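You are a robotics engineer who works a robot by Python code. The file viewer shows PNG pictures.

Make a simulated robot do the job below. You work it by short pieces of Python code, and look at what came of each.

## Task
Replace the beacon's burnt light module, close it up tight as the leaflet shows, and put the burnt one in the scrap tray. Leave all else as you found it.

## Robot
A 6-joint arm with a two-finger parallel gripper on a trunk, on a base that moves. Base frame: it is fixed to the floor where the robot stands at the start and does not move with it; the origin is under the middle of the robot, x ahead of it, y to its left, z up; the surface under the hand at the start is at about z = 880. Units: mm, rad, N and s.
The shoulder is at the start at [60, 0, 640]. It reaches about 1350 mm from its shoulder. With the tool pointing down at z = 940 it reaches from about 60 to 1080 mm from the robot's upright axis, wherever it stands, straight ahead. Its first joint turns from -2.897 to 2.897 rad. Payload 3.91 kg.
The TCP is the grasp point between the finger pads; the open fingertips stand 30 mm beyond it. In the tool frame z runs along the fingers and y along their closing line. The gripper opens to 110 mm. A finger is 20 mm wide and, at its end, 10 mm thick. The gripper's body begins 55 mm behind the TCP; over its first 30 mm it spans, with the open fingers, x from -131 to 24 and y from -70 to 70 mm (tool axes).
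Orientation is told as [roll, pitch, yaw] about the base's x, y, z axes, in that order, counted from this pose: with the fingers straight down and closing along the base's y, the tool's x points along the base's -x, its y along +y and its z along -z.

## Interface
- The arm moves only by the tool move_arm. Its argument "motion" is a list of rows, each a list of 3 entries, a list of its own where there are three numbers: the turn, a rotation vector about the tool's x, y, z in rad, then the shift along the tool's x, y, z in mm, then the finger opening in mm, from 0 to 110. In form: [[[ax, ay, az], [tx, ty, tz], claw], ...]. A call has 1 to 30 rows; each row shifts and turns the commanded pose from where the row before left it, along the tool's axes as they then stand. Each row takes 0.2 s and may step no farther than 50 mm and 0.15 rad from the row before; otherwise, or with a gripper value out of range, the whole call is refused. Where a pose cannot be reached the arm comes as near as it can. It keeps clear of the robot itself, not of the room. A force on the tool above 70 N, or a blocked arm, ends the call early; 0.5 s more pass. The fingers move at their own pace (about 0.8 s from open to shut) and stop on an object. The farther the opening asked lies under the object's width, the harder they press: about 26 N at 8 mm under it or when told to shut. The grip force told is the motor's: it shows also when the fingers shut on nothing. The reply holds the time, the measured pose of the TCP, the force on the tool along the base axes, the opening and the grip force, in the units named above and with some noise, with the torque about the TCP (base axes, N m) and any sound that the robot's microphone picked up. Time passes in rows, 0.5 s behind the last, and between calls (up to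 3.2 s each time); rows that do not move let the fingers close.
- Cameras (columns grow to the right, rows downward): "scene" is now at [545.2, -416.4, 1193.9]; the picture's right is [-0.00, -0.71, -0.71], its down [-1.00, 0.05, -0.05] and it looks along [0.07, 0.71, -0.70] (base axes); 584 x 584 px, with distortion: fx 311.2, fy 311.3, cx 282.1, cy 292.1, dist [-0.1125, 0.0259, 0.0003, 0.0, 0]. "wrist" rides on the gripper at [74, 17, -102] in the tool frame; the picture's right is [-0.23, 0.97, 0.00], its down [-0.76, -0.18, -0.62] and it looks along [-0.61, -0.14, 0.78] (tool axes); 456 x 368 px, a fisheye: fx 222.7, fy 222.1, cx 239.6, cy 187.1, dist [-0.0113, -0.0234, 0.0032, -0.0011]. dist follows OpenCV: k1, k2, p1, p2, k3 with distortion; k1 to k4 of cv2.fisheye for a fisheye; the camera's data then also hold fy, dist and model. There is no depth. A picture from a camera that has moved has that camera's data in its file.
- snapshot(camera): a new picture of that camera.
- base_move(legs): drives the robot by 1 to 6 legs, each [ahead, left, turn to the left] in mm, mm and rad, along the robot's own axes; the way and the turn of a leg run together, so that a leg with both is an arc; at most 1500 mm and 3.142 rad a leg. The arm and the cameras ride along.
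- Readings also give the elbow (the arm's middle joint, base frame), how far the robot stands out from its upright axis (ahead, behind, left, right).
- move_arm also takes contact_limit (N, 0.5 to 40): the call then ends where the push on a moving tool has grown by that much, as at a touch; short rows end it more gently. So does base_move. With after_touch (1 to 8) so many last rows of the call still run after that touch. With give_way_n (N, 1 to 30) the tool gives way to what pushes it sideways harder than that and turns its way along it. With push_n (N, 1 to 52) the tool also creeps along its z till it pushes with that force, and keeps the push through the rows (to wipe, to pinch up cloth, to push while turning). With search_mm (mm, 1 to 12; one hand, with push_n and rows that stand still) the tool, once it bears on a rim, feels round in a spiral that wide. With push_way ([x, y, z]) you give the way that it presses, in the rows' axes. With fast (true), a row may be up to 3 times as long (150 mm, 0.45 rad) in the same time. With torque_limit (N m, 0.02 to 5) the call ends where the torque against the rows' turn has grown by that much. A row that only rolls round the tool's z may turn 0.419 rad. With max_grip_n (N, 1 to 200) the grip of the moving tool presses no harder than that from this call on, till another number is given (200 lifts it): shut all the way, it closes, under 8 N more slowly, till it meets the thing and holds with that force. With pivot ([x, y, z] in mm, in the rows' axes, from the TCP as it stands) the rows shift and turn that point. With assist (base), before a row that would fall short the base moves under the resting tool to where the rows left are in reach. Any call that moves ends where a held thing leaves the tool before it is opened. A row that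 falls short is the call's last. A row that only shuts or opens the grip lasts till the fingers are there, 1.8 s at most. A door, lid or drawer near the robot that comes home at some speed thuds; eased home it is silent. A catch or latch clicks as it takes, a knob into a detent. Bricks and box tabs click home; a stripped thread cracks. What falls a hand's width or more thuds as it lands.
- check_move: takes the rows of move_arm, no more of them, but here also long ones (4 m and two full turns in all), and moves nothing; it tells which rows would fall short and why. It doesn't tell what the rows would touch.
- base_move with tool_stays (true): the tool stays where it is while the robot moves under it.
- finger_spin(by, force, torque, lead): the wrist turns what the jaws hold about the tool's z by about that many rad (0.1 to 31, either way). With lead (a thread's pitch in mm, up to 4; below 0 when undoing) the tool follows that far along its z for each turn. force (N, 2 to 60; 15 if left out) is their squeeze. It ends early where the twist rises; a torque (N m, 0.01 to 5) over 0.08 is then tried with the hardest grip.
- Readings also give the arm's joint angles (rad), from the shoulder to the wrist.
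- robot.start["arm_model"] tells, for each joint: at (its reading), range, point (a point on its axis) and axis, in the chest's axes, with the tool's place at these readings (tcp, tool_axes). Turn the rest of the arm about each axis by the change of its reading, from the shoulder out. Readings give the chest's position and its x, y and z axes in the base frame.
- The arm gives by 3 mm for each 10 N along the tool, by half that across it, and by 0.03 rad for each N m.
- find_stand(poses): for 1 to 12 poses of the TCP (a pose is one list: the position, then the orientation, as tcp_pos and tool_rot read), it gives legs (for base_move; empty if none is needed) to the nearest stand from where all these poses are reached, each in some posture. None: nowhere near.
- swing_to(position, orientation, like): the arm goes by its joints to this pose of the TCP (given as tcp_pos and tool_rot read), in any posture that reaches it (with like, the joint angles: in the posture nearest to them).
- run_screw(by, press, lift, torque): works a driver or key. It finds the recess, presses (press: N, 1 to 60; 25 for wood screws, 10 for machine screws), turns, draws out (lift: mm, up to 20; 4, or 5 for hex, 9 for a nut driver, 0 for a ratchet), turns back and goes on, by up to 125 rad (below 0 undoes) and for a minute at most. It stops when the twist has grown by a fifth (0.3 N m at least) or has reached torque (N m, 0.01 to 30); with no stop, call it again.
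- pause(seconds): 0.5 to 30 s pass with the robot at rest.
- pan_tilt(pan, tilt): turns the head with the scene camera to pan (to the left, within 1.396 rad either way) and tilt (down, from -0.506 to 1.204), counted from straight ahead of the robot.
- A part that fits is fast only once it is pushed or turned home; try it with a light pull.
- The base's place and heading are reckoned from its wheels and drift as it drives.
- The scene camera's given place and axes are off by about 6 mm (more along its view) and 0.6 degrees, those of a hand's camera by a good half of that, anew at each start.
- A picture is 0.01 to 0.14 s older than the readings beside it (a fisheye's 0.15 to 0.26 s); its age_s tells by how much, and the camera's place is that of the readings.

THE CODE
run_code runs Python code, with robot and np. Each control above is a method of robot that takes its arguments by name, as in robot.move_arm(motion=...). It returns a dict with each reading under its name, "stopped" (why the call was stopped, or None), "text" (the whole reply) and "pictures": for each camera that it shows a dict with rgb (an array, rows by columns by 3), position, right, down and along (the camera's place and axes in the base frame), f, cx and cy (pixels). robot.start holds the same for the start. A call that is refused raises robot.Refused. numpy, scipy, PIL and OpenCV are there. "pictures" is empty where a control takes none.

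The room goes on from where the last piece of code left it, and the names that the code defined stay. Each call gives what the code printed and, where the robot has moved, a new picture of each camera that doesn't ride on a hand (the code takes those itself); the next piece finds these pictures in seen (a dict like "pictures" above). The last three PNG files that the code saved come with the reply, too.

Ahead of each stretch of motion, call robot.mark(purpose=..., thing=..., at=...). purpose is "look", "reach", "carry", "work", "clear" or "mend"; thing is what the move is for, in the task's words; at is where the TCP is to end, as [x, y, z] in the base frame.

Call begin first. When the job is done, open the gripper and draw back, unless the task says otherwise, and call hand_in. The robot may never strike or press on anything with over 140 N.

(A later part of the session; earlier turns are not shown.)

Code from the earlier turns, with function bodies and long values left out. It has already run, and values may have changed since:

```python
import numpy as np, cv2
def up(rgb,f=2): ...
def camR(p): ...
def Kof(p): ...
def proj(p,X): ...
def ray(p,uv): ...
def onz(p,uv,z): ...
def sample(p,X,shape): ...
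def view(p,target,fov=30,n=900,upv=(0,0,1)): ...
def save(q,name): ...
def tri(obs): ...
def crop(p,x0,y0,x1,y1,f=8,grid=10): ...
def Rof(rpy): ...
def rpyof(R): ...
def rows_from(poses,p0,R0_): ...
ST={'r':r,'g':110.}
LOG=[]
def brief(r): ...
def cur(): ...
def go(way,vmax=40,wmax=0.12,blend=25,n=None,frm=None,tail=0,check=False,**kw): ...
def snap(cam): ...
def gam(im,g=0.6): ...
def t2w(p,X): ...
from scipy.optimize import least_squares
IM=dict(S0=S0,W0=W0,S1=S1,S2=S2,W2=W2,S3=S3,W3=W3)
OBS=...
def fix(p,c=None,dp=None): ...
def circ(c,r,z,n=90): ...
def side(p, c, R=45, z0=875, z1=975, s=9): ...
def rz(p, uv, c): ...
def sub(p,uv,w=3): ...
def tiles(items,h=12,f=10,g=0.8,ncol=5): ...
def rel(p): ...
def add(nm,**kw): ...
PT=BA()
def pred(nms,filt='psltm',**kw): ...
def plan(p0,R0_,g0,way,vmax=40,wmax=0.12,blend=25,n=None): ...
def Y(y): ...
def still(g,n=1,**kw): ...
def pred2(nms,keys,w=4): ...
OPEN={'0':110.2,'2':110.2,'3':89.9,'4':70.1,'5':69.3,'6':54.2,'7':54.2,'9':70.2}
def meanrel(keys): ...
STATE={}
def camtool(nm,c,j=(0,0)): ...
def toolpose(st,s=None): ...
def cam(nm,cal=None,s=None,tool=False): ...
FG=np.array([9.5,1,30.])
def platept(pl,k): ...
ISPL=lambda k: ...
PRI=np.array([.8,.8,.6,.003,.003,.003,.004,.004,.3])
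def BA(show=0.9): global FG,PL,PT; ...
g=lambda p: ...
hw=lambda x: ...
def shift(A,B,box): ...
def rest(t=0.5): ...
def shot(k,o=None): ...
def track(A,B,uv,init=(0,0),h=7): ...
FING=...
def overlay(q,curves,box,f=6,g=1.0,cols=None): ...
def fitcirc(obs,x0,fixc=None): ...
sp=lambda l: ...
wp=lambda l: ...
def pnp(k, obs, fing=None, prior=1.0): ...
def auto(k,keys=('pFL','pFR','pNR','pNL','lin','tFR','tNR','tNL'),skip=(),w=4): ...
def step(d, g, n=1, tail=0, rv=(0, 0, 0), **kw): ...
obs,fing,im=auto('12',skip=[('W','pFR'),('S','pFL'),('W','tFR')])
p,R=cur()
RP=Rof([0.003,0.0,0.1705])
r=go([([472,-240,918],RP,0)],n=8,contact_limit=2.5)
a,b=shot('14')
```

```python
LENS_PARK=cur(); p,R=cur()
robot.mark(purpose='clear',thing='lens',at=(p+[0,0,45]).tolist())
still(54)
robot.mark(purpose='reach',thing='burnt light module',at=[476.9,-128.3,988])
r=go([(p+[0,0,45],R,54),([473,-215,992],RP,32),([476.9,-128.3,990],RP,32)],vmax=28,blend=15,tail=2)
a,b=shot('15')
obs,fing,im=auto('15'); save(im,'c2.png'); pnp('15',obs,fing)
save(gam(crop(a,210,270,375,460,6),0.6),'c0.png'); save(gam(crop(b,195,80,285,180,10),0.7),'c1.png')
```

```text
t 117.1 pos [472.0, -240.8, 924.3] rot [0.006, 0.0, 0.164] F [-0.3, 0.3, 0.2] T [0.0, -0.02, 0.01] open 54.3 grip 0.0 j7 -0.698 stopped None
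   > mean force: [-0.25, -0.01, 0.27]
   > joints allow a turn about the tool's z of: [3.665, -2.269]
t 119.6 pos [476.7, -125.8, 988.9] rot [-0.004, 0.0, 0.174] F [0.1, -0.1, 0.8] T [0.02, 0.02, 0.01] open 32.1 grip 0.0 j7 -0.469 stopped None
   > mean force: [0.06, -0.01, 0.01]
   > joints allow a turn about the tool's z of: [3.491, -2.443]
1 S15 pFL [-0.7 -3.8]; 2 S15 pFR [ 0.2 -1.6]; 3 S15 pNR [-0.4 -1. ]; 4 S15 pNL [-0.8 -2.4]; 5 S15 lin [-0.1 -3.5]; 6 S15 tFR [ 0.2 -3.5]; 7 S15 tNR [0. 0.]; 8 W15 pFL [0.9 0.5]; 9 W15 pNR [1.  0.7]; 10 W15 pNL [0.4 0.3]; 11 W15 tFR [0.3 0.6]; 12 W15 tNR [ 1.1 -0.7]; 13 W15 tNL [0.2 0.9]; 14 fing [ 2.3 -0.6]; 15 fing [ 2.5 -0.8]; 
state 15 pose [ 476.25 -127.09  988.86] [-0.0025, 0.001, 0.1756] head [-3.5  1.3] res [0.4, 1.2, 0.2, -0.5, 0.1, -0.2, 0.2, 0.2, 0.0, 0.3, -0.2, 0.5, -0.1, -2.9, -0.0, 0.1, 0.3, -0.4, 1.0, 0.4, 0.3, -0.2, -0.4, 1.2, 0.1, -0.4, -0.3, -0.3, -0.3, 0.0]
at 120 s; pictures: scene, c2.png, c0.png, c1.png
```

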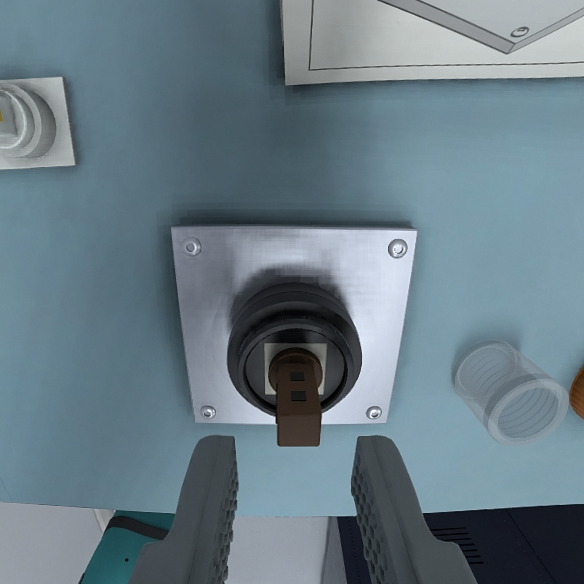

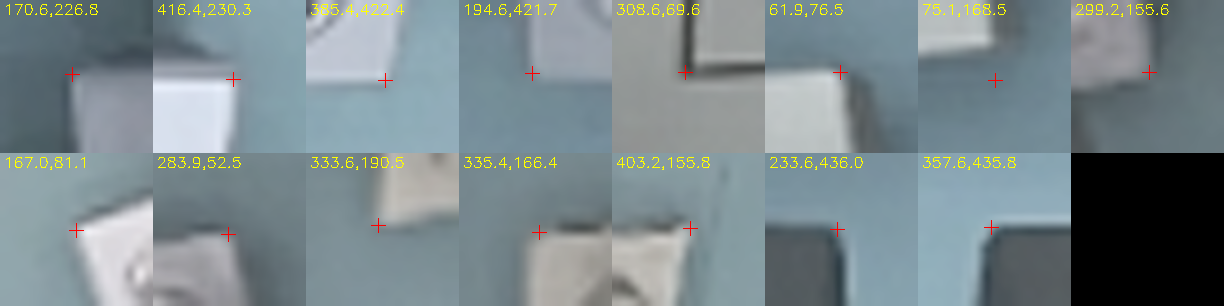

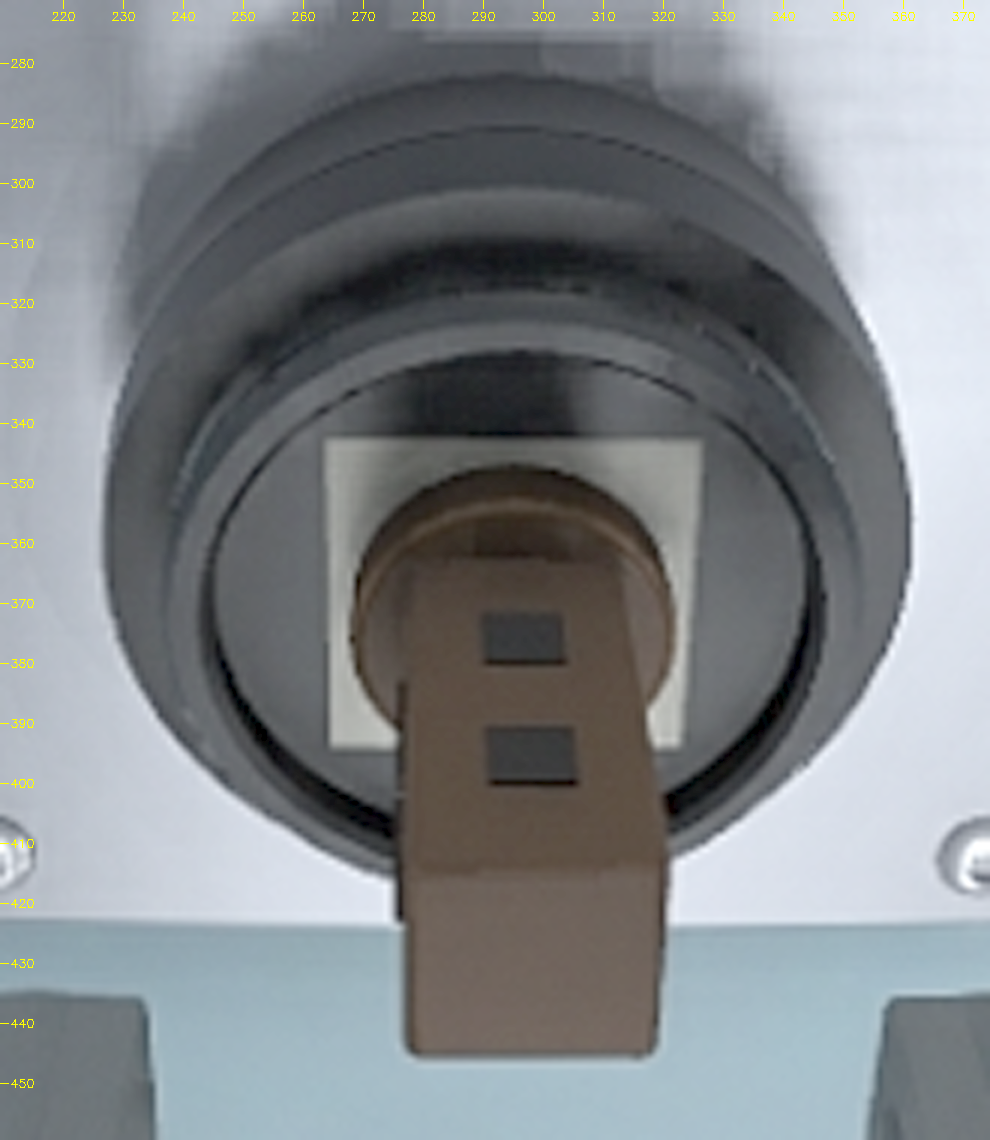

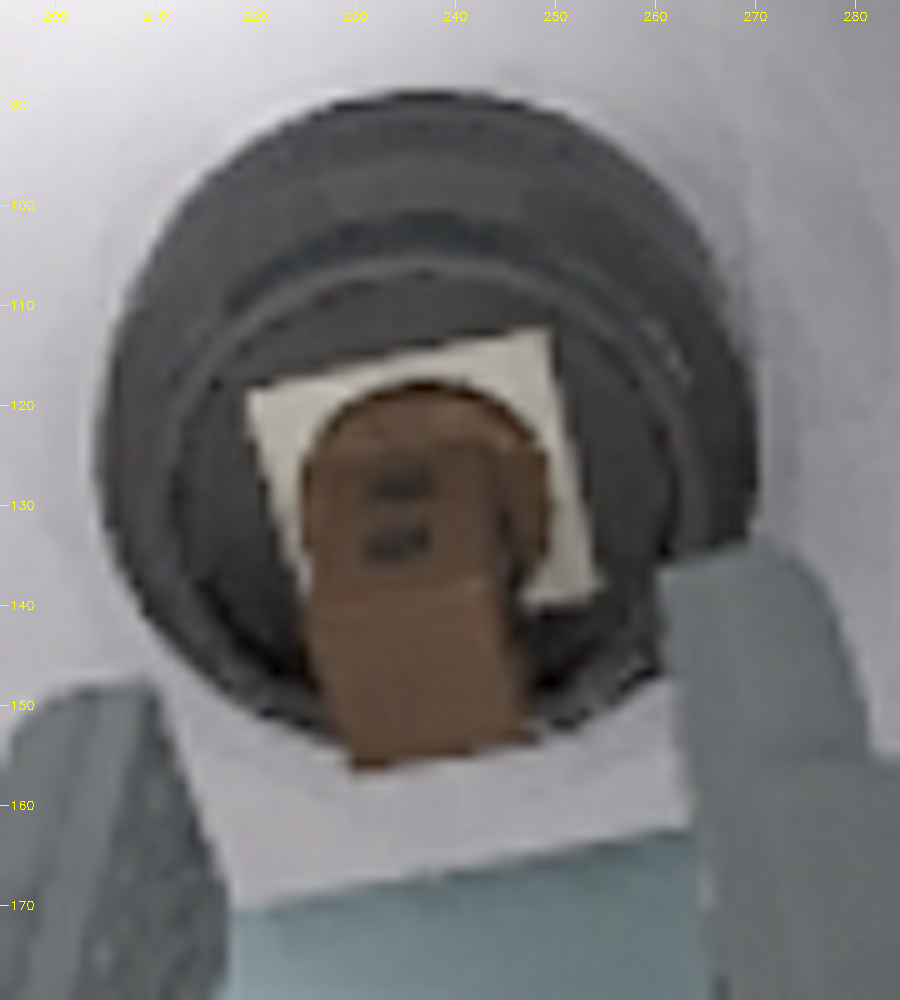

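```python
def keep(k,obs,fing,drop=()):
    for i,(nm,X,uv) in enumerate(obs,1):
        if i in drop: continue
        n=[n for n in PT if PT[n] is X][0]; OBS[n][nm]=uv
    FING.extend(fing)
keep('15',obs,fing,drop=(1,7,12))
add('S15',kFL=(263.7,342.5),kFR=(326.7,342.7),kNR=(323.2,394.2),kNL=(264.7,394.2),bFL=(277.0,414.8),bFR=(320.5,414.2),bNR=(319.0,445.3),bNL=(277.3,445.5))
add('W15',kNR=(219.1,118.7),kNL=(249.3,112.2),kFL=(254.8,139.2),bNR=(225,139.3),bNL=(244.2,137.2),bFL=(248.5,153.7),bFR=(229.5,157.1))
FING+=[('W15',1,-1,(210.2,147.3)),('W15',1,1,(260.3,136.3))]
kfr=OBS.pop('kFR')
BA()
PT['kFR']=onz(cam('S15'),kfr['S15'],np.mean([PT[k][2] for k in('kFL','kNL','kNR')]))[0]
def sq(pre):
    P=np.array([PT[pre+k] for k in('FL','FR','NR','NL')]); ex=(P[0]+P[1]-P[2]-P[3])/2; ey=(P[0]+P[3]-P[1]-P[2])/2
    return P.mean(0).round(2),round(np.arctan2(ex[1],ex[0]),4),round(np.arctan2(-ey[0],ey[1]),4),np.linalg.norm(ex).round(1),np.linalg.norm(ey).round(1)
for pre in 'pkbm': print(pre,sq(pre))
s,w=cam('S15'),cam('W15'); BC=sq('k')[0][:2]
sp=lambda l:np.array(l)/6+[210,270]-0.5
wp=lambda l:np.array(l)/10+[195,80]-0.5
print('flange top',fitcirc([(s,sp([(353,630),(515,497),(676,630),(398,725),(640,710)])),(w,wp([(302,500),(549,490)]))],[*BC,10,918]))
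print('flange bottom',fitcirc([(s,sp([(515,464),(420,490),(610,490)])),(w,wp([(420,378),(350,400),(495,400)]))],[*BC,10,914]))
print('neck in',fitcirc([(s,sp([(201,610),(515,351),(827,610),(390,841),(668,826)]))],[*BC,21,918]))
print(toolpose('15')[0],rpyof(toolpose('15')[1]))
```

```text
res pFL S5 [-0.3  1. ]
  res pFL S10 [0.2 0.9]
  res pNL W15 [0.9 0.4]
  res bNR W10 [-1.  -0.2]
  fing W3w [[-0.2, -0.0], [0.5, -0.2], [0.1, 0.0], [0.0, -1.1]]
0 [0.06 0.32 0.07] [ 0.2  0.4 -0.1  2.6  1.5] 0.03
10 [ 0.58 -0.45  0.42] [-0.3 -1.1 -1.2 -2.4  1.1] 0.03
15 [-0.34 -1.03  0.05] [-0.1  1.6  1.7 -3.4  1.1] 0.01
2 [ 0.04  0.13 -0.13] [ 0.8 -0.2  0.  -2.1  1.2] 0.06
3 [0.34 0.3  0.38] [ 1.9 -0.5  0.4 -2.   1.5] 0.35
3w [0.8  0.4  0.04] [ 1.2 -0.9 -3.5  0.   0. ] 0.01
4 [-0.44 -0.45  0.01] [-0.2 -1.2  3.3 -2.3  1.7] 0.22
4w [-0.3  -0.33  0.29] [-0.7 -0.2  1.2 -0.   0. ] 0.04
5 [-1.08 -1.14  0.03] [-0.7 -3.7 -0.3  0.4 -3. ] -0.1
6 [ 1.1   0.55 -0.78] [-2.1 -0.9 -1.5  4.4 -3.5] -0.29
7 [-0.47  0.82  0.22] [-0.8  1.2 -0.8  4.9 -3.4] -0.32
7w [-0.21  0.65 -0.79] [-0.8  2.   0.5  0.   0. ] 0.0
cost 99.54685909490445 489
[-3.0809, 0.5403, -3.797, 0.0001, -0.0025, -0.0035, 0.0004] [0.2326, 0.3197, 0.44, 0.0021, 0.0019, 0.0011, 0.0022]
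[1.2998, 0.2668, 0.4606, 0.0, -0.0031, -0.0004, 0.0003] [0.2501, 0.3914, 0.6816, 0.0022, 0.0013, 0.0014, 0.0019]
FG [ 9.545  1.115 29.991] PL [477.2011, -127.9727, 887.0539, 0.1707, 54.6565, 46.4229, 0.0053, 0.001]
p (array([ 477.2 , -127.97,  887.05]), np.float64(0.1707), np.float64(0.1707), np.float64(109.3), np.float64(109.3))
k (array([ 477.28, -128.12,  913.69]), np.float64(0.1709), np.float64(0.1725), np.float64(25.8), np.float64(25.5))
b (array([ 476.96, -128.32,  947.5 ]), np.float64(0.1834), np.float64(0.1402), np.float64(13.9), np.float64(13.8))
m (array([556.31,   5.87, 925.17]), np.float64(0.0899), np.float64(0.1866), np.float64(13.1), np.float64(13.3))
flange top (array([ 478.03, -128.13,   10.76,  918.87]), np.float64(0.19))
flange bottom (array([ 477.36, -128.49,   10.71,  913.23]), np.float64(0.16))
neck in (array([ 549.29, -110.43,    0.36, 1021.99]), np.float64(0.07))
[ 476.361 -126.831  988.946] [-0.004  0.002  0.176]
at 120 s; pictures: none, as the robot has not moved
```

```python
RP=Rof([0.003,0.0,0.171]); SK=np.array([477.15,-128.2])
robot.mark(purpose='reach',thing='burnt light module',at=[477.1,-128.2,953.5])
r=go([([476.8,-128.3,975],RP,32),([476.8,-128.3,953.5],RP,32)],vmax=14,blend=8,frm=toolpose('15'),tail=2)
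a,b=shot('16')
def head0(k,prev): STATE[k]=np.r_[np.zeros(6),STATE[prev][6:8],0]
head0('16','15')
obs,fing,im=auto('16',keys=('pFR','pNR','pNL','lin','tFR','tNL','kFL','kFR','kNL','kNR'),skip=[('W','pFR'),('W','kFR'),('W','kFL'),('S','kNL'),('S','kNR'),('S','pNL'),('S','pNR')]); save(im,'c2.png'); pnp('16',obs,fing)
save(gam(crop(a,200,330,400,560,5),0.6),'c0.png'); save(gam(crop(b,195,100,285,200,10),0.7),'c1.png')
```

```text
t 121.1 pos [475.0, -129.3, 954.4] rot [0.006, 0.0, 0.167] F [-0.1, -0.7, 0.4] T [0.03, -0.01, -0.03] open 32.1 grip 0.0 j7 -0.469 stopped None
   > mean force: [-0.38, 0.26, 0.07]
   > joints allow a turn about the tool's z of: [3.491, -2.443]
1 S16 pFR [0. 0.]; 2 S16 lin [ 0. -0.]; 3 W16 pNR [-1.9 -1.8]; 4 W16 pNL [-2.2 -2.9]; 5 W16 tFR [-0.4  0.2]; 6 W16 tNL [-0.  -1.5]; 7 W16 kNL [-2.1 -1.9]; 8 W16 kNR [-1.7 -2. ]; 9 fing [-0.4 -0.1]; 10 fing [ 0.6 -0.4]; 
state 16 pose [ 476.25 -128.29  955.08] [0.0062, 0.0095, 0.1612] head [-2.6  2.8] res [0.6, 0.1, 0.0, 0.9, 1.0, 1.4, 0.1, 1.6, 0.5, -0.7, 0.2, 0.3, 0.5, 0.3, 0.3, 0.6, -0.3, -0.8, -0.6, -0.6]
at 121 s; pictures: scene, c2.png, c0.png, c1.png
```

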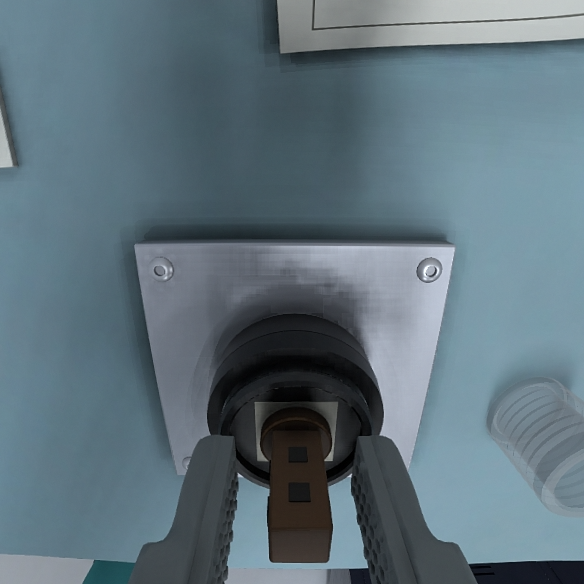

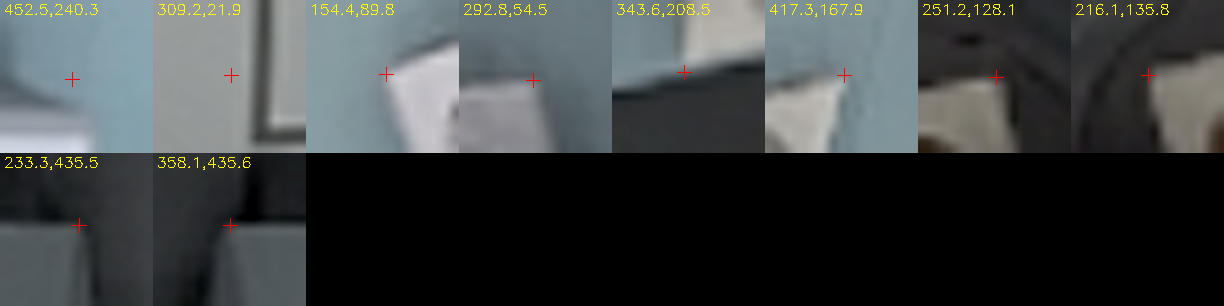

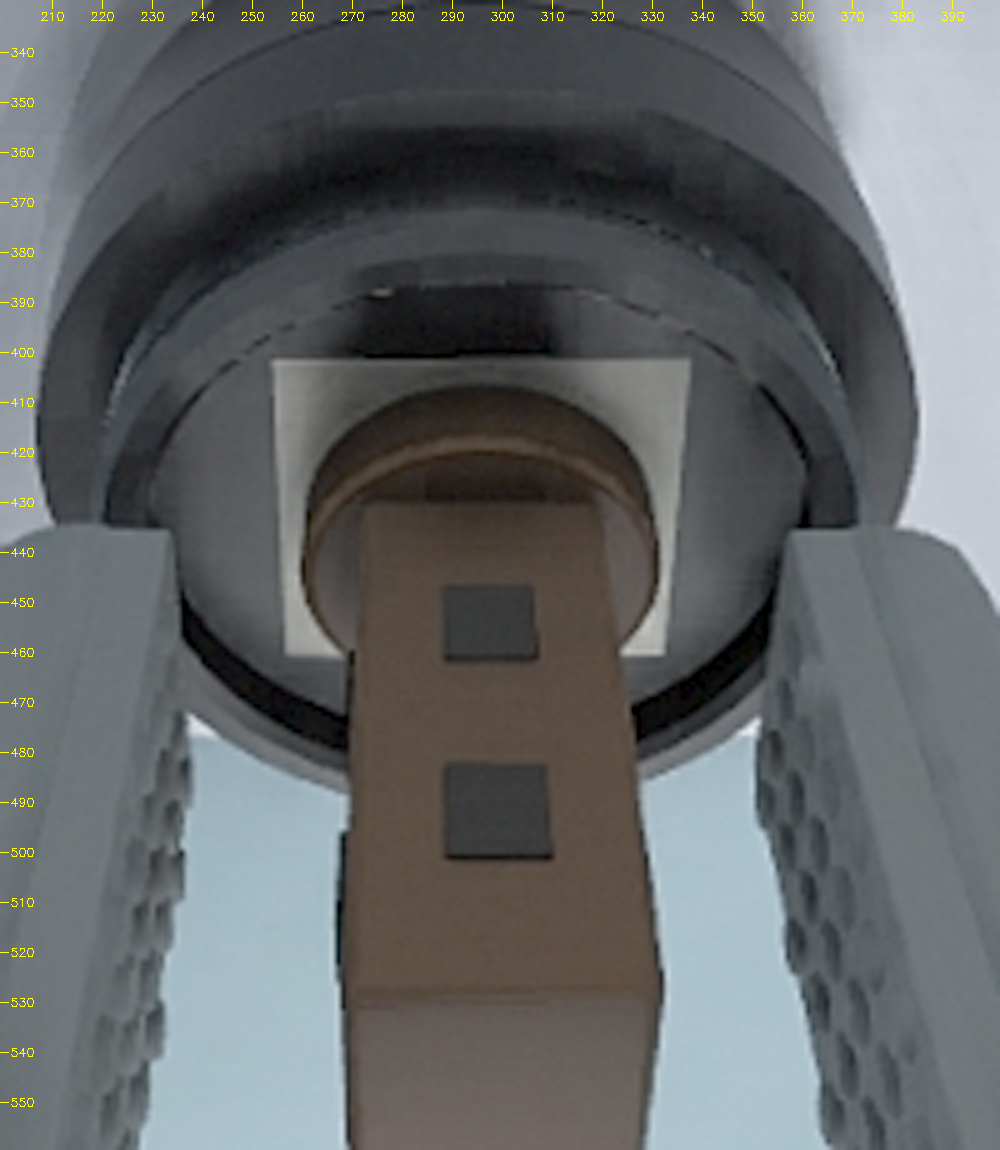

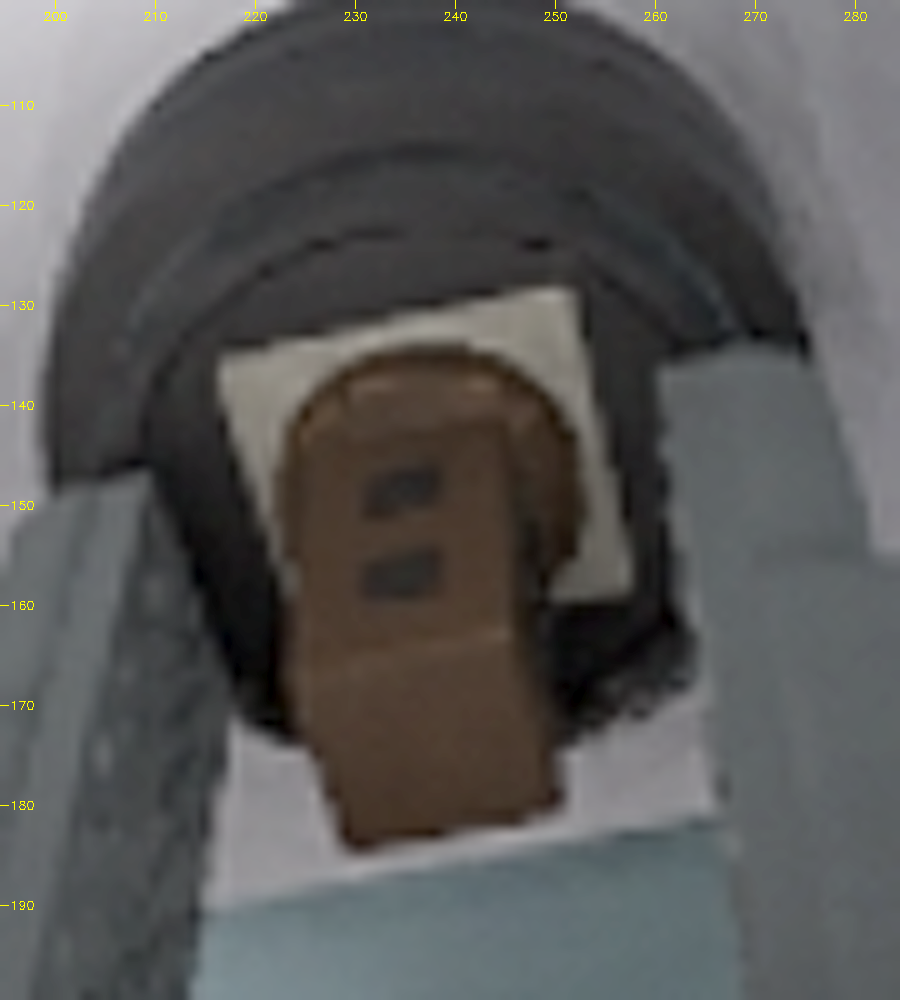

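```python
man=lambda nm,**kw:[(nm,PT[k],uv) for k,uv in kw.items()]
o16=man('S16',kFL=(253.9,401.5),kFR=(337.9,401.3),kNR=(332.5,460.5),kNL=(256.7,460.5),pFR=sub(a,(454.5,246.5)),lin=sub(a,(313,28.5)))+[obs[i] for i in (2,3,5,6,7)]+man('W16',kFL=(257.8,158.5))
t,R=pnp('16',o16,fing,prior=2)
print(R.T@(np.r_[SK,913.7]-t), R.T@(sq('b')[0]-t))
for k in ('S16','W16'): print(k,IM[k]['position'],cam(k)['position'])
```

```text
state 16 pose [ 477.21 -128.01  954.23] [0.0068, 0.0038, 0.1649] head [-3.3  1.3] res [-0.1, -0.4, -0.1, -0.3, 0.1, 0.3, 0.1, 0.4, 0.2, -0.2, 0.0, 0.1, -0.1, 0.0, 0.2, 0.2, 0.2, 0.0, 0.1, -0.7, -0.5, -0.4, 0.6, 0.1, -0.1, -0.0, -0.2, 0.2]
[-0.062 -0.452 40.533] [ 0.272 -0.308  6.734]
S16 [ 551.  -115.8  985.5] [ 551.667 -112.475  988.962]
W16 [ 400.4 -124.8 1056.4] [ 402.04  -122.18  1055.746]
at 121 s; pictures: none, as the robot has not moved
```

```python
still(0,n=2,max_grip_n=26)
a,b=shot('17')
robot.mark(purpose='work',thing='burnt light module (pull out)',at=[477.1,-128.2,975])
rows=[[[0,0,0],[0,0,-d],0.] for d in (2,3,3,4,4,4)]+[[[0,0,0],[0,0,0],0.]]*2
r=robot.move_arm(motion=rows,contact_limit=35); ST['r']=r; brief(r)
a,b=shot('18')
save(gam(crop(a,200,310,400,540,5),0.6),'c0.png'); save(gam(crop(b,195,100,285,200,10),0.7),'c1.png')
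```

```text
t 121.9 pos [475.0, -129.6, 954.4] rot [0.006, 0.001, 0.167] F [0.3, 0.7, 0.1] T [-0.05, 0.0, 0.0] open 13.0 grip 25.5 j7 -0.469 stopped None
   > mean force: [0.69, 0.09, 0.26]
   > joints allow a turn about the tool's z of: [3.491, -2.443]
t 123.7 pos [476.7, -130.2, 974.2] rot [0.005, 0.0, 0.165] F [0.1, 0.1, 0.3] T [0.0, -0.04, -0.01] open 12.9 grip 26.4 j7 -0.473 stopped None
   > mean force: [0.06, 0.33, -0.14]
   > joints allow a turn about the tool's z of: [3.491, -2.443]
   > heard: pop
at 124 s; pictures: scene, c0.png, c1.png
```

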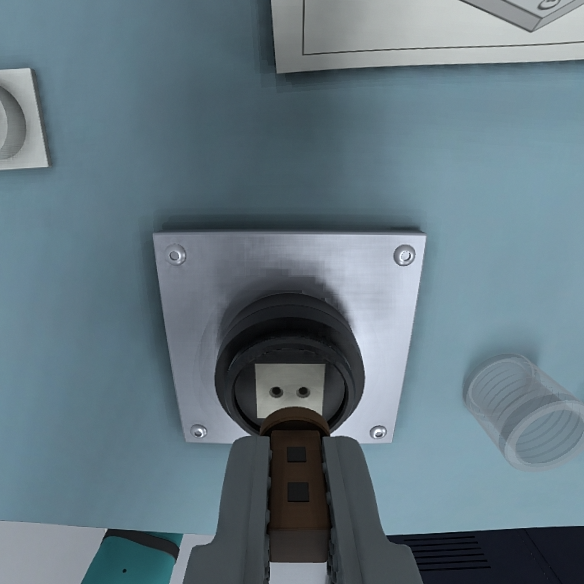

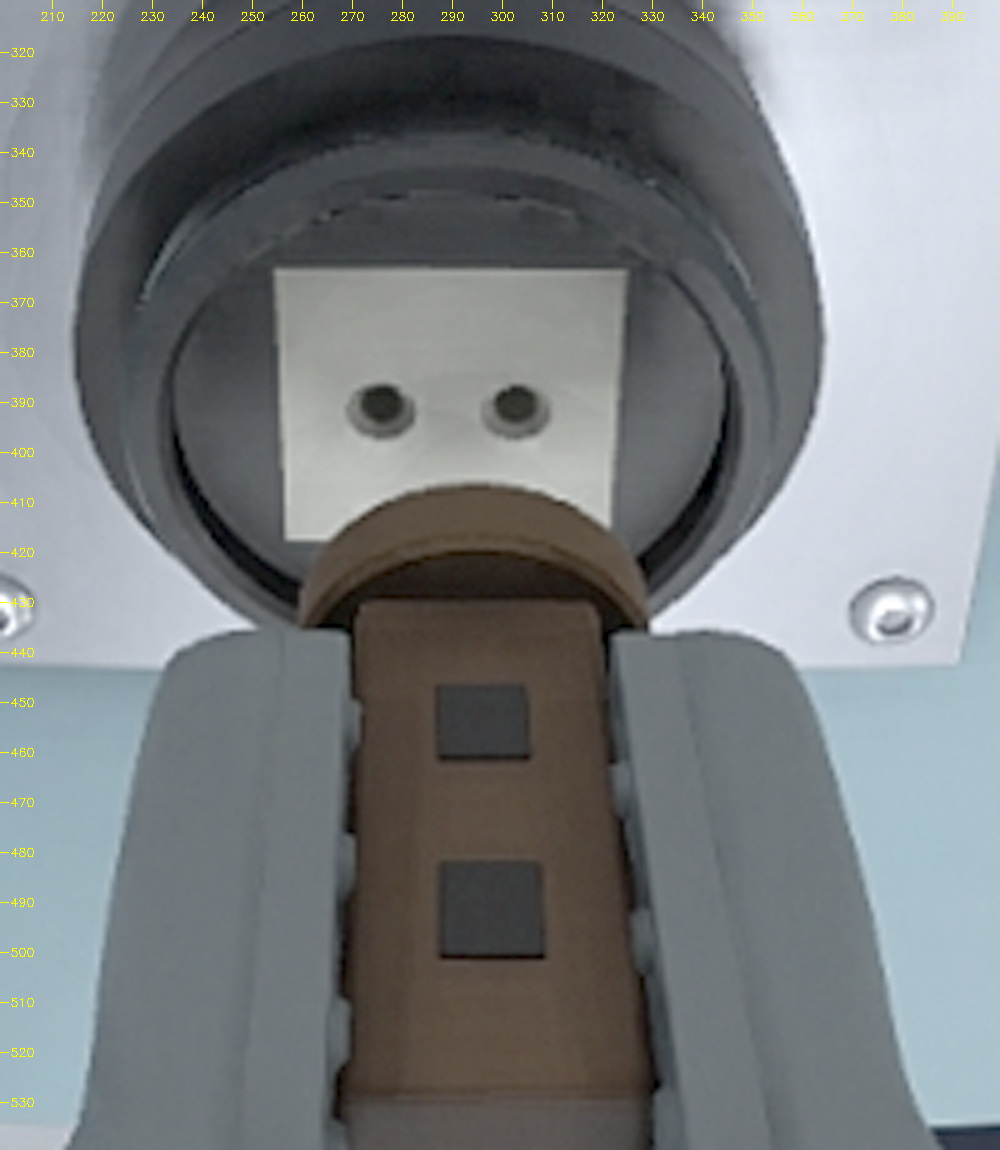

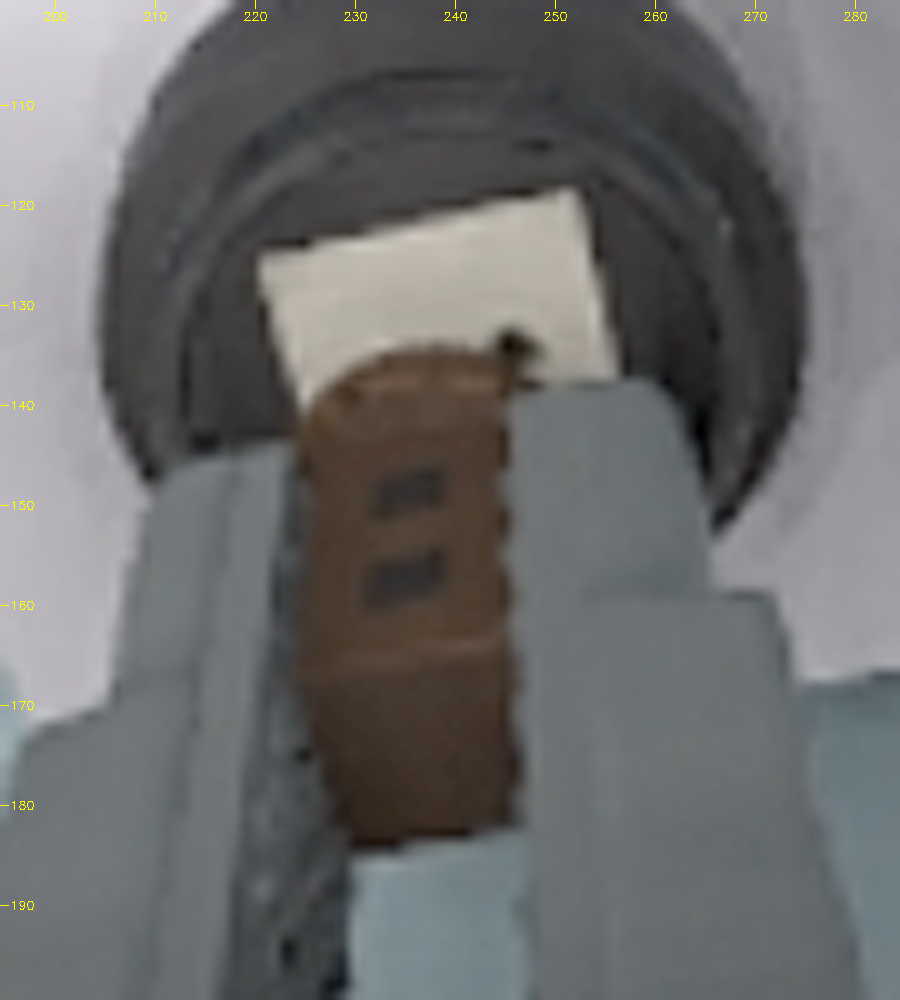

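```python
head0('18','16')
o18=man('S18',kFL=sub(a,(254.2,362.8)),kFR=sub(a,(324.7,363)),kNL=sub(a,(256.3,417.5)),pFR=sub(a,(425.5,235)),pNR=sub(a,(391.3,441.8)),pNL=sub(a,(185,441)),lin=sub(a,(303,53.5)))+man('W18',kNR=(220.1,125.0),kNL=(252,117.9))
t,R=pnp('18',o18,[('S18',-1,1,(268.3,435.5)),('S18',-1,-1,(321.7,435.7))],prior=2)
print(onz(cam('S18'),[(275.8,391.4),(302.8,391.4)],913.7),onz(cam('S18'),[(269,391.4),(282.6,391.4),(271.8,390),(280.1,390)],913.7))
V=[view(cam(k),[790,70,890],45,600) for k in ('W7w','W6','W0','S0')]
save(np.vstack([np.hstack([V[0]['rgb'],V[1]['rgb']]),np.hstack([V[2]['rgb'],V[3]['rgb']])]),'c0.png')
```

```text
state 18 pose [ 477.13 -129.73  974.07] [0.009, 0.0027, 0.1655] head [-2.2  2. ] res [-0.1, -0.2, 0.2, -0.3, -0.1, 0.8, 0.4, -0.4, -0.3, -0.0, -0.0, 0.1, -0.0, 0.2, -0.2, -0.2, 0.1, -0.4, -0.1, 0.1, 0.0, 0.1]
[[ 476.725 -123.053  913.7  ]
 [ 478.509 -133.016  913.7  ]] [[ 476.263 -120.54   913.7  ]
 [ 477.181 -125.563  913.7  ]
 [ 477.096 -121.476  913.7  ]
 [ 477.655 -124.534  913.7  ]]
at 124 s; pictures: c0.png
```

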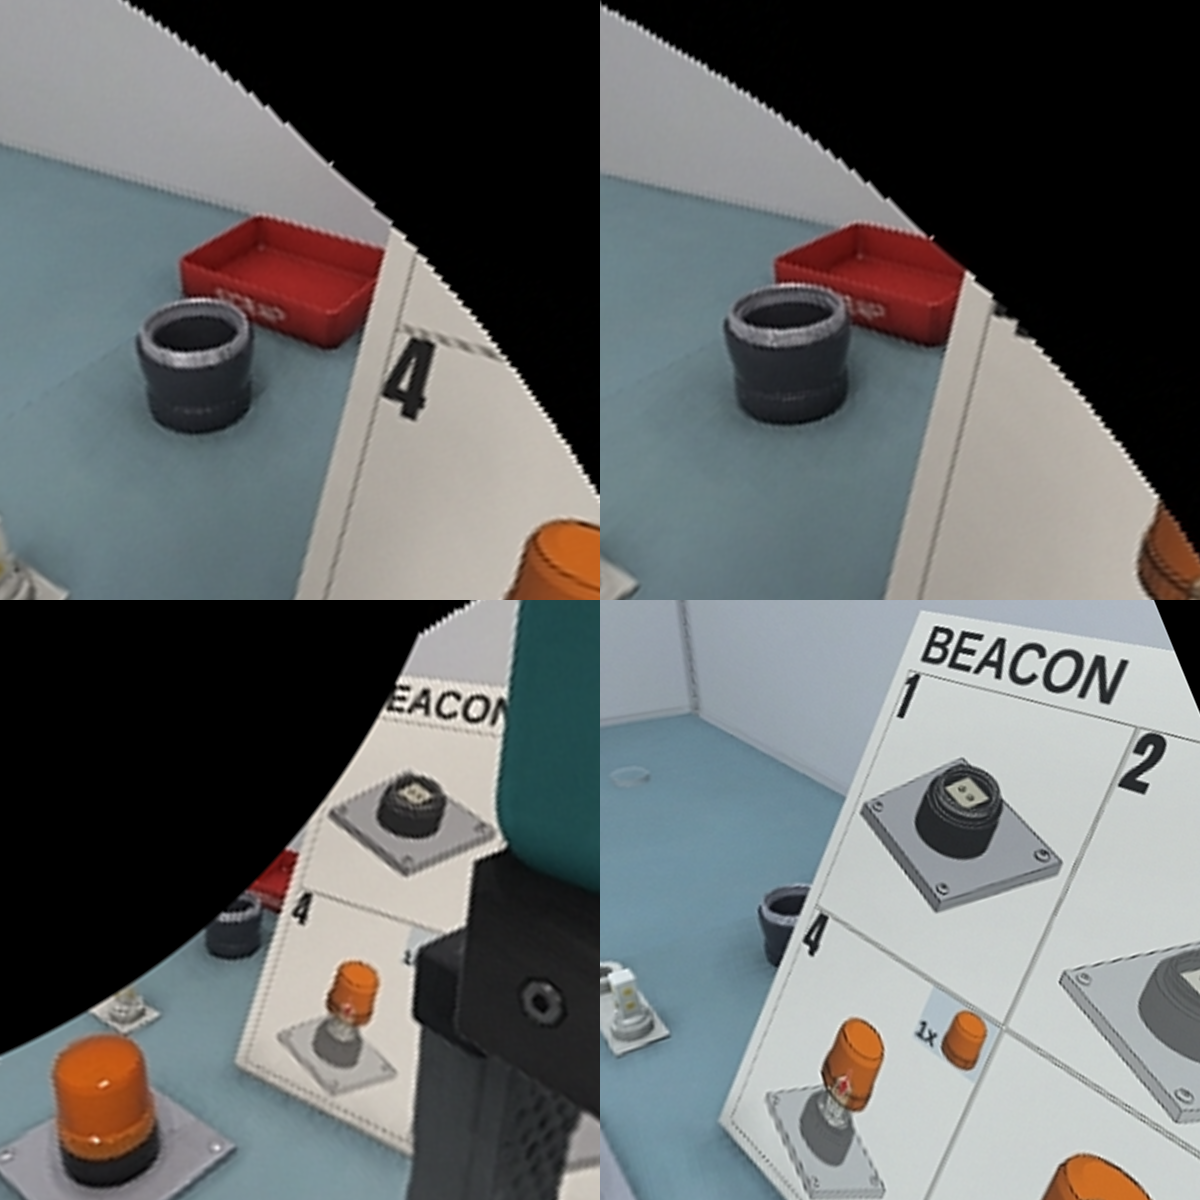

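```python
v=V[0]
print('bottom near-right',onz(v,[(330,348)],880))
for z in (905,910,915): print(z,onz(v,[(180,262),(260,217),(335,305)],z).round(0).tolist())
print(tri([(V[0],(180,262)),(V[1],(176,262))]),tri([(V[0],(260,217)),(V[1],(258,224))]))
print('barrel',onz(v,[(198,433),(150,405),(252,405)],880), tri([(V[0],(194,328)),(V[1],(186,308)),(V[2],(237,305))]))
print('wall',onz(v,[(0,143),(215,206)],880),onz(V[3],[(95,115),(235,198)],880))
print('leaflet top-left',onz(cam('S0'),[(81,128)],1139), onz(cam('S0'),[(81,128)],1145))
save(IM['S6'],'c0.png')
q=cam('S7'); print(onz(q,[(438,377),(583,417),(575,490)],880))
```

```text
bottom near-right [[773.957  30.079 880.   ]]
905 [[753.0, 141.0, 905.0], [837.0, 155.0, 905.0], [781.0, 33.0, 905.0]]
910 [[747.0, 133.0, 910.0], [830.0, 146.0, 910.0], [775.0, 28.0, 910.0]]
915 [[742.0, 125.0, 915.0], [822.0, 138.0, 915.0], [768.0, 22.0, 915.0]]
(array([752.703, 139.149, 905.745]), [array([ 0.9, -0. ]), array([-1.,  0.])]) (array([832.762, 149.788, 907.987]), [array([-0.1,  0. ]), array([ 0.2, -0. ])])
barrel [[672.568  28.03  880.   ]
 [669.392  63.347 880.   ]
 [706.174  24.642 880.   ]] (array([697.733,  55.517, 919.25 ]), [array([ 2.3, -1.8]), array([3.1, 2.8]), array([-2.7, -0.6])])
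wall [[820.58  526.026 880.   ]
 [865.637 239.481 880.   ]] [[775.481 778.455 880.   ]
 [839.787 338.622 880.   ]]
leaflet top-left [[ 749.151  -36.535 1139.   ]] [[ 728.526  -74.838 1145.   ]]
[[ 590.512 -104.356  880.   ]
 [ 722.393  -58.559  880.   ]
 [ 796.578 -110.42   880.   ]]
at 124 s; pictures: c0.png
```

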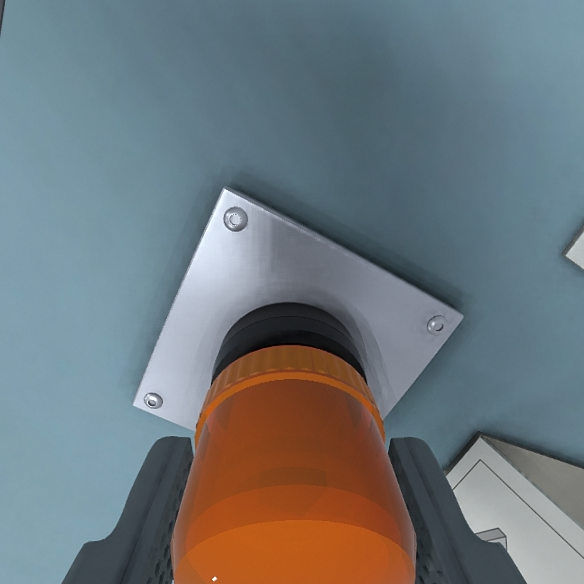

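```python
p,R=cur(); YT=1.745
robot.mark(purpose='carry',thing='burnt light module',at=[795,91,931])
way=[(p+[0,2,26],R,0),([515,-10,1005],Y(0.7),0),([620,72,1005],Y(1.35),0),([760,86,1000],Y(YT),0)]
ps=go(way,vmax=38,wmax=0.13,blend=30,check=True); print(len(ps))
r=go(way,vmax=38,wmax=0.13,blend=30,tail=2)
a,b=shot('19'); head0('19','18'); up(b['rgb'],2.5).save('c1.png'); up(a['rgb'],2).save('c0.png')
```

```text
every row is in reach
16
t 127.6 pos [760.4, 91.5, 997.5] rot [-0.003, 0.001, 1.751] F [-0.1, 0.3, -0.1] T [-0.04, -0.02, -0.01] open 12.9 grip 26.3 j7 -1.621 stopped None
   > mean force: [0.23, -0.02, -0.22]
   > joints allow a turn about the tool's z of: [4.538, -1.396]
at 128 s; pictures: scene, c1.png, c0.png
```

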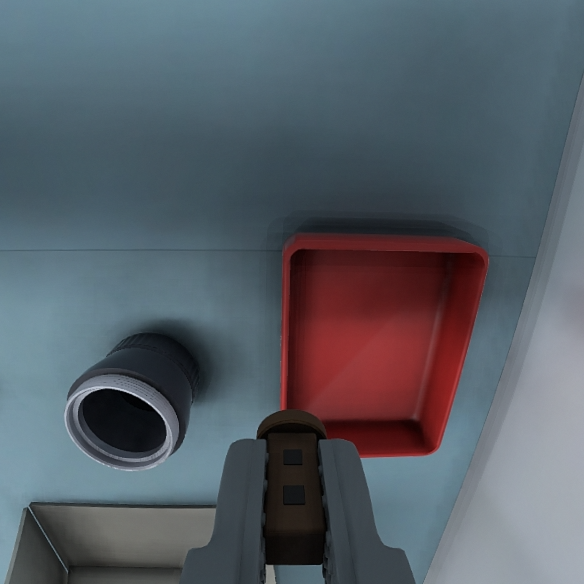

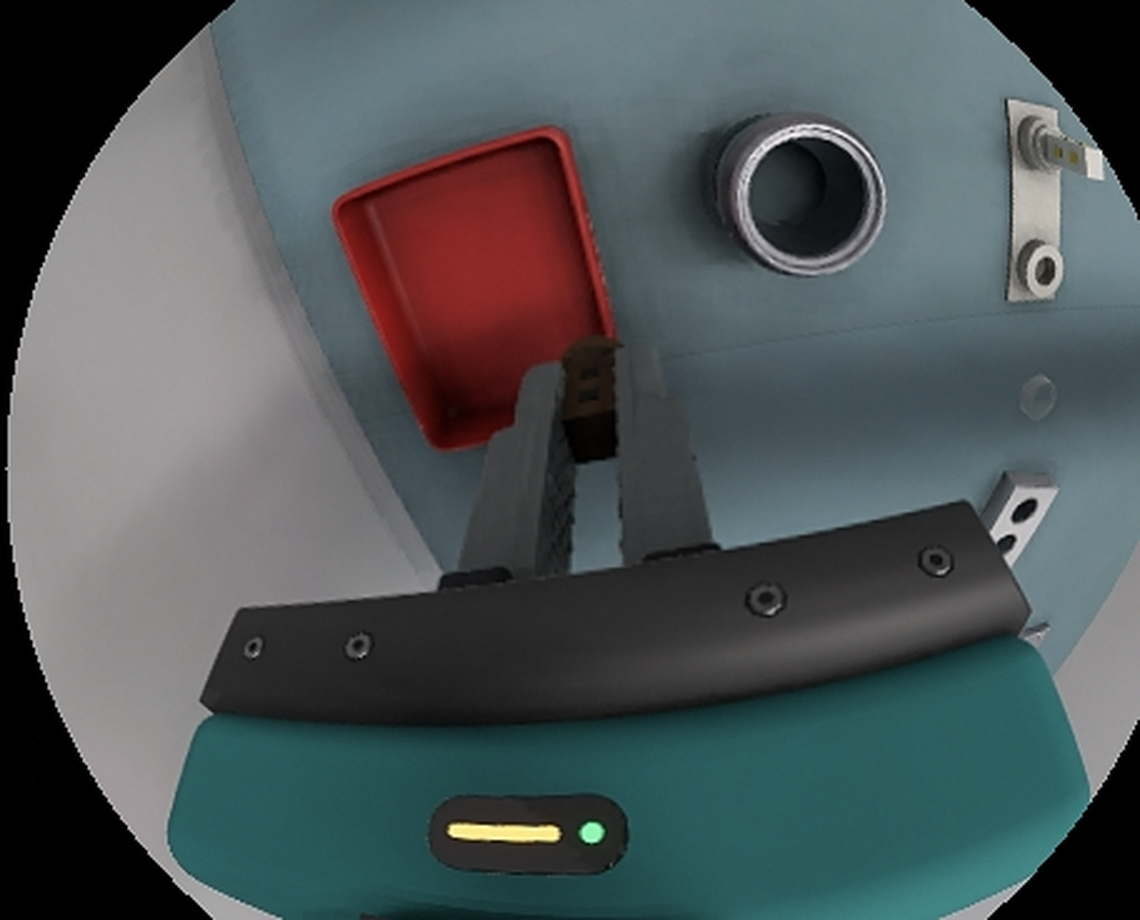

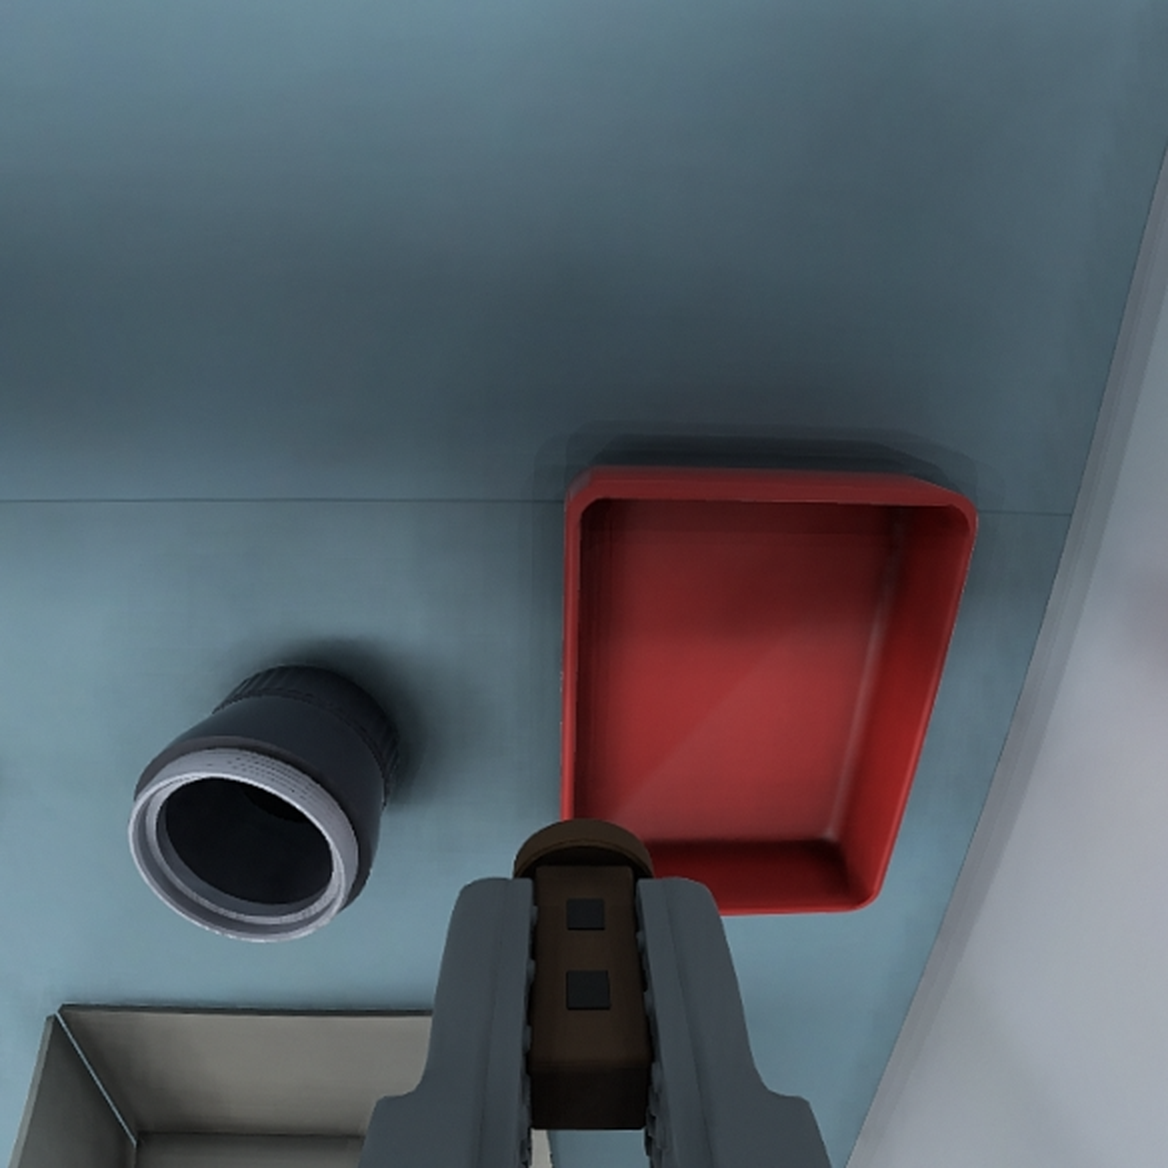

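```python
STATE['19'][6:8]=[0.003,-0.003]
s,w=cam('S19'),cam('W19')
A_=tri([(s,(490,253)),(w,(174,181))]); B_=tri([(s,(439,455)),(w,(131,81))]); print(A_,B_)
zr=A_[0][2]
C4=np.vstack([onz(s,[(283,247),(490,253),(439,455)],zr),onz(w,[(225.5,47)],zr)]); print(C4,C4.mean(0))
t,R=toolpose('19')
wl=np.vstack([onz(s,[(583,70),(535,257),(423,583)],880),onz(w,[(84,12),(176,229)],880)]); print(wl); print('wall in tool y',((wl-t)@R)[:,1],'tray',((C4-t)@R)[:,:2])
print('barrel',tri([(s,(121,425)),(w,(324,79))]))
print('stand of leaflet',onz(s,[(31,503),(214,507)],880))
```

```text
(array([835.652, 155.066, 908.866]), [array([-0.7,  0. ]), array([-0.2,  0.1])]) (array([857.519,  39.935, 906.736]), [array([-1.5, -0.3]), array([-0.8,  0.5])])
[[749.149 140.859 908.866]
 [835.962 155.133 908.866]
 [856.622  41.912 908.866]
 [767.605  22.051 908.866]] [802.334  89.989 908.866]
[[ 870.113  242.714  880.   ]
 [ 884.511  155.809  880.   ]
 [ 936.743 -150.265  880.   ]
 [ 921.424  -61.636  880.   ]
 [ 868.149  268.745  880.   ]]
wall in tool y [-134.686 -133.274 -129.802 -130.616 -137.419] tray [[-50.665   2.488]
 [-49.148 -85.477]
 [ 65.942 -85.509]
 [ 69.527   5.625]]
barrel (array([688.878,  47.377, 922.362]), [array([ 0.6, -0. ]), array([0.3, 0.1])])
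stand of leaflet [[ 588.545 -101.805  880.   ]
 [ 734.905  -66.965  880.   ]]
at 128 s; pictures: none, as the robot has not moved
```

```python
T=t+R@np.array([9,-36,0]); print(T)
r=go([([T[0],T[1],985],Y(YT),0),([T[0],T[1],940],Y(YT),0)],vmax=20,blend=12,frm=(t,R))
r=step([0,0,-16],0,n=5,contact_limit=2.5)
a,b=shot('20'); up(b['rgb'],2).save('c1.png')
```

```text
[797.43   89.098 997.617]
t 129.4 pos [794.1, 86.9, 943.5] rot [-0.006, 0.001, 1.742] F [-0.3, 0.8, -0.3] T [-0.06, 0.0, 0.0] open 12.9 grip 26.5 j7 -1.625 stopped None
   > joints allow a turn about the tool's z of: [4.538, -1.396]
t 131.0 pos [794.2, 86.3, 933.0] rot [-0.004, 0.001, 1.742] F [0.9, -0.5, 1.6] T [-0.01, 0.02, 0.02] open 12.9 grip 25.8 j7 -1.625 stopped stopped in row 5: the force on the tool changed by as much as was asked; the commanded pose now lies on the row's line, as far along as the tool got
   > joints allow a turn about the tool's z of: [4.538, -1.396]
   > stopped in row 5: the force on the tool changed by as much as was asked; the commanded pose now lies on the row's line, as far along as the tool got
at 131 s; pictures: scene, c1.png
```

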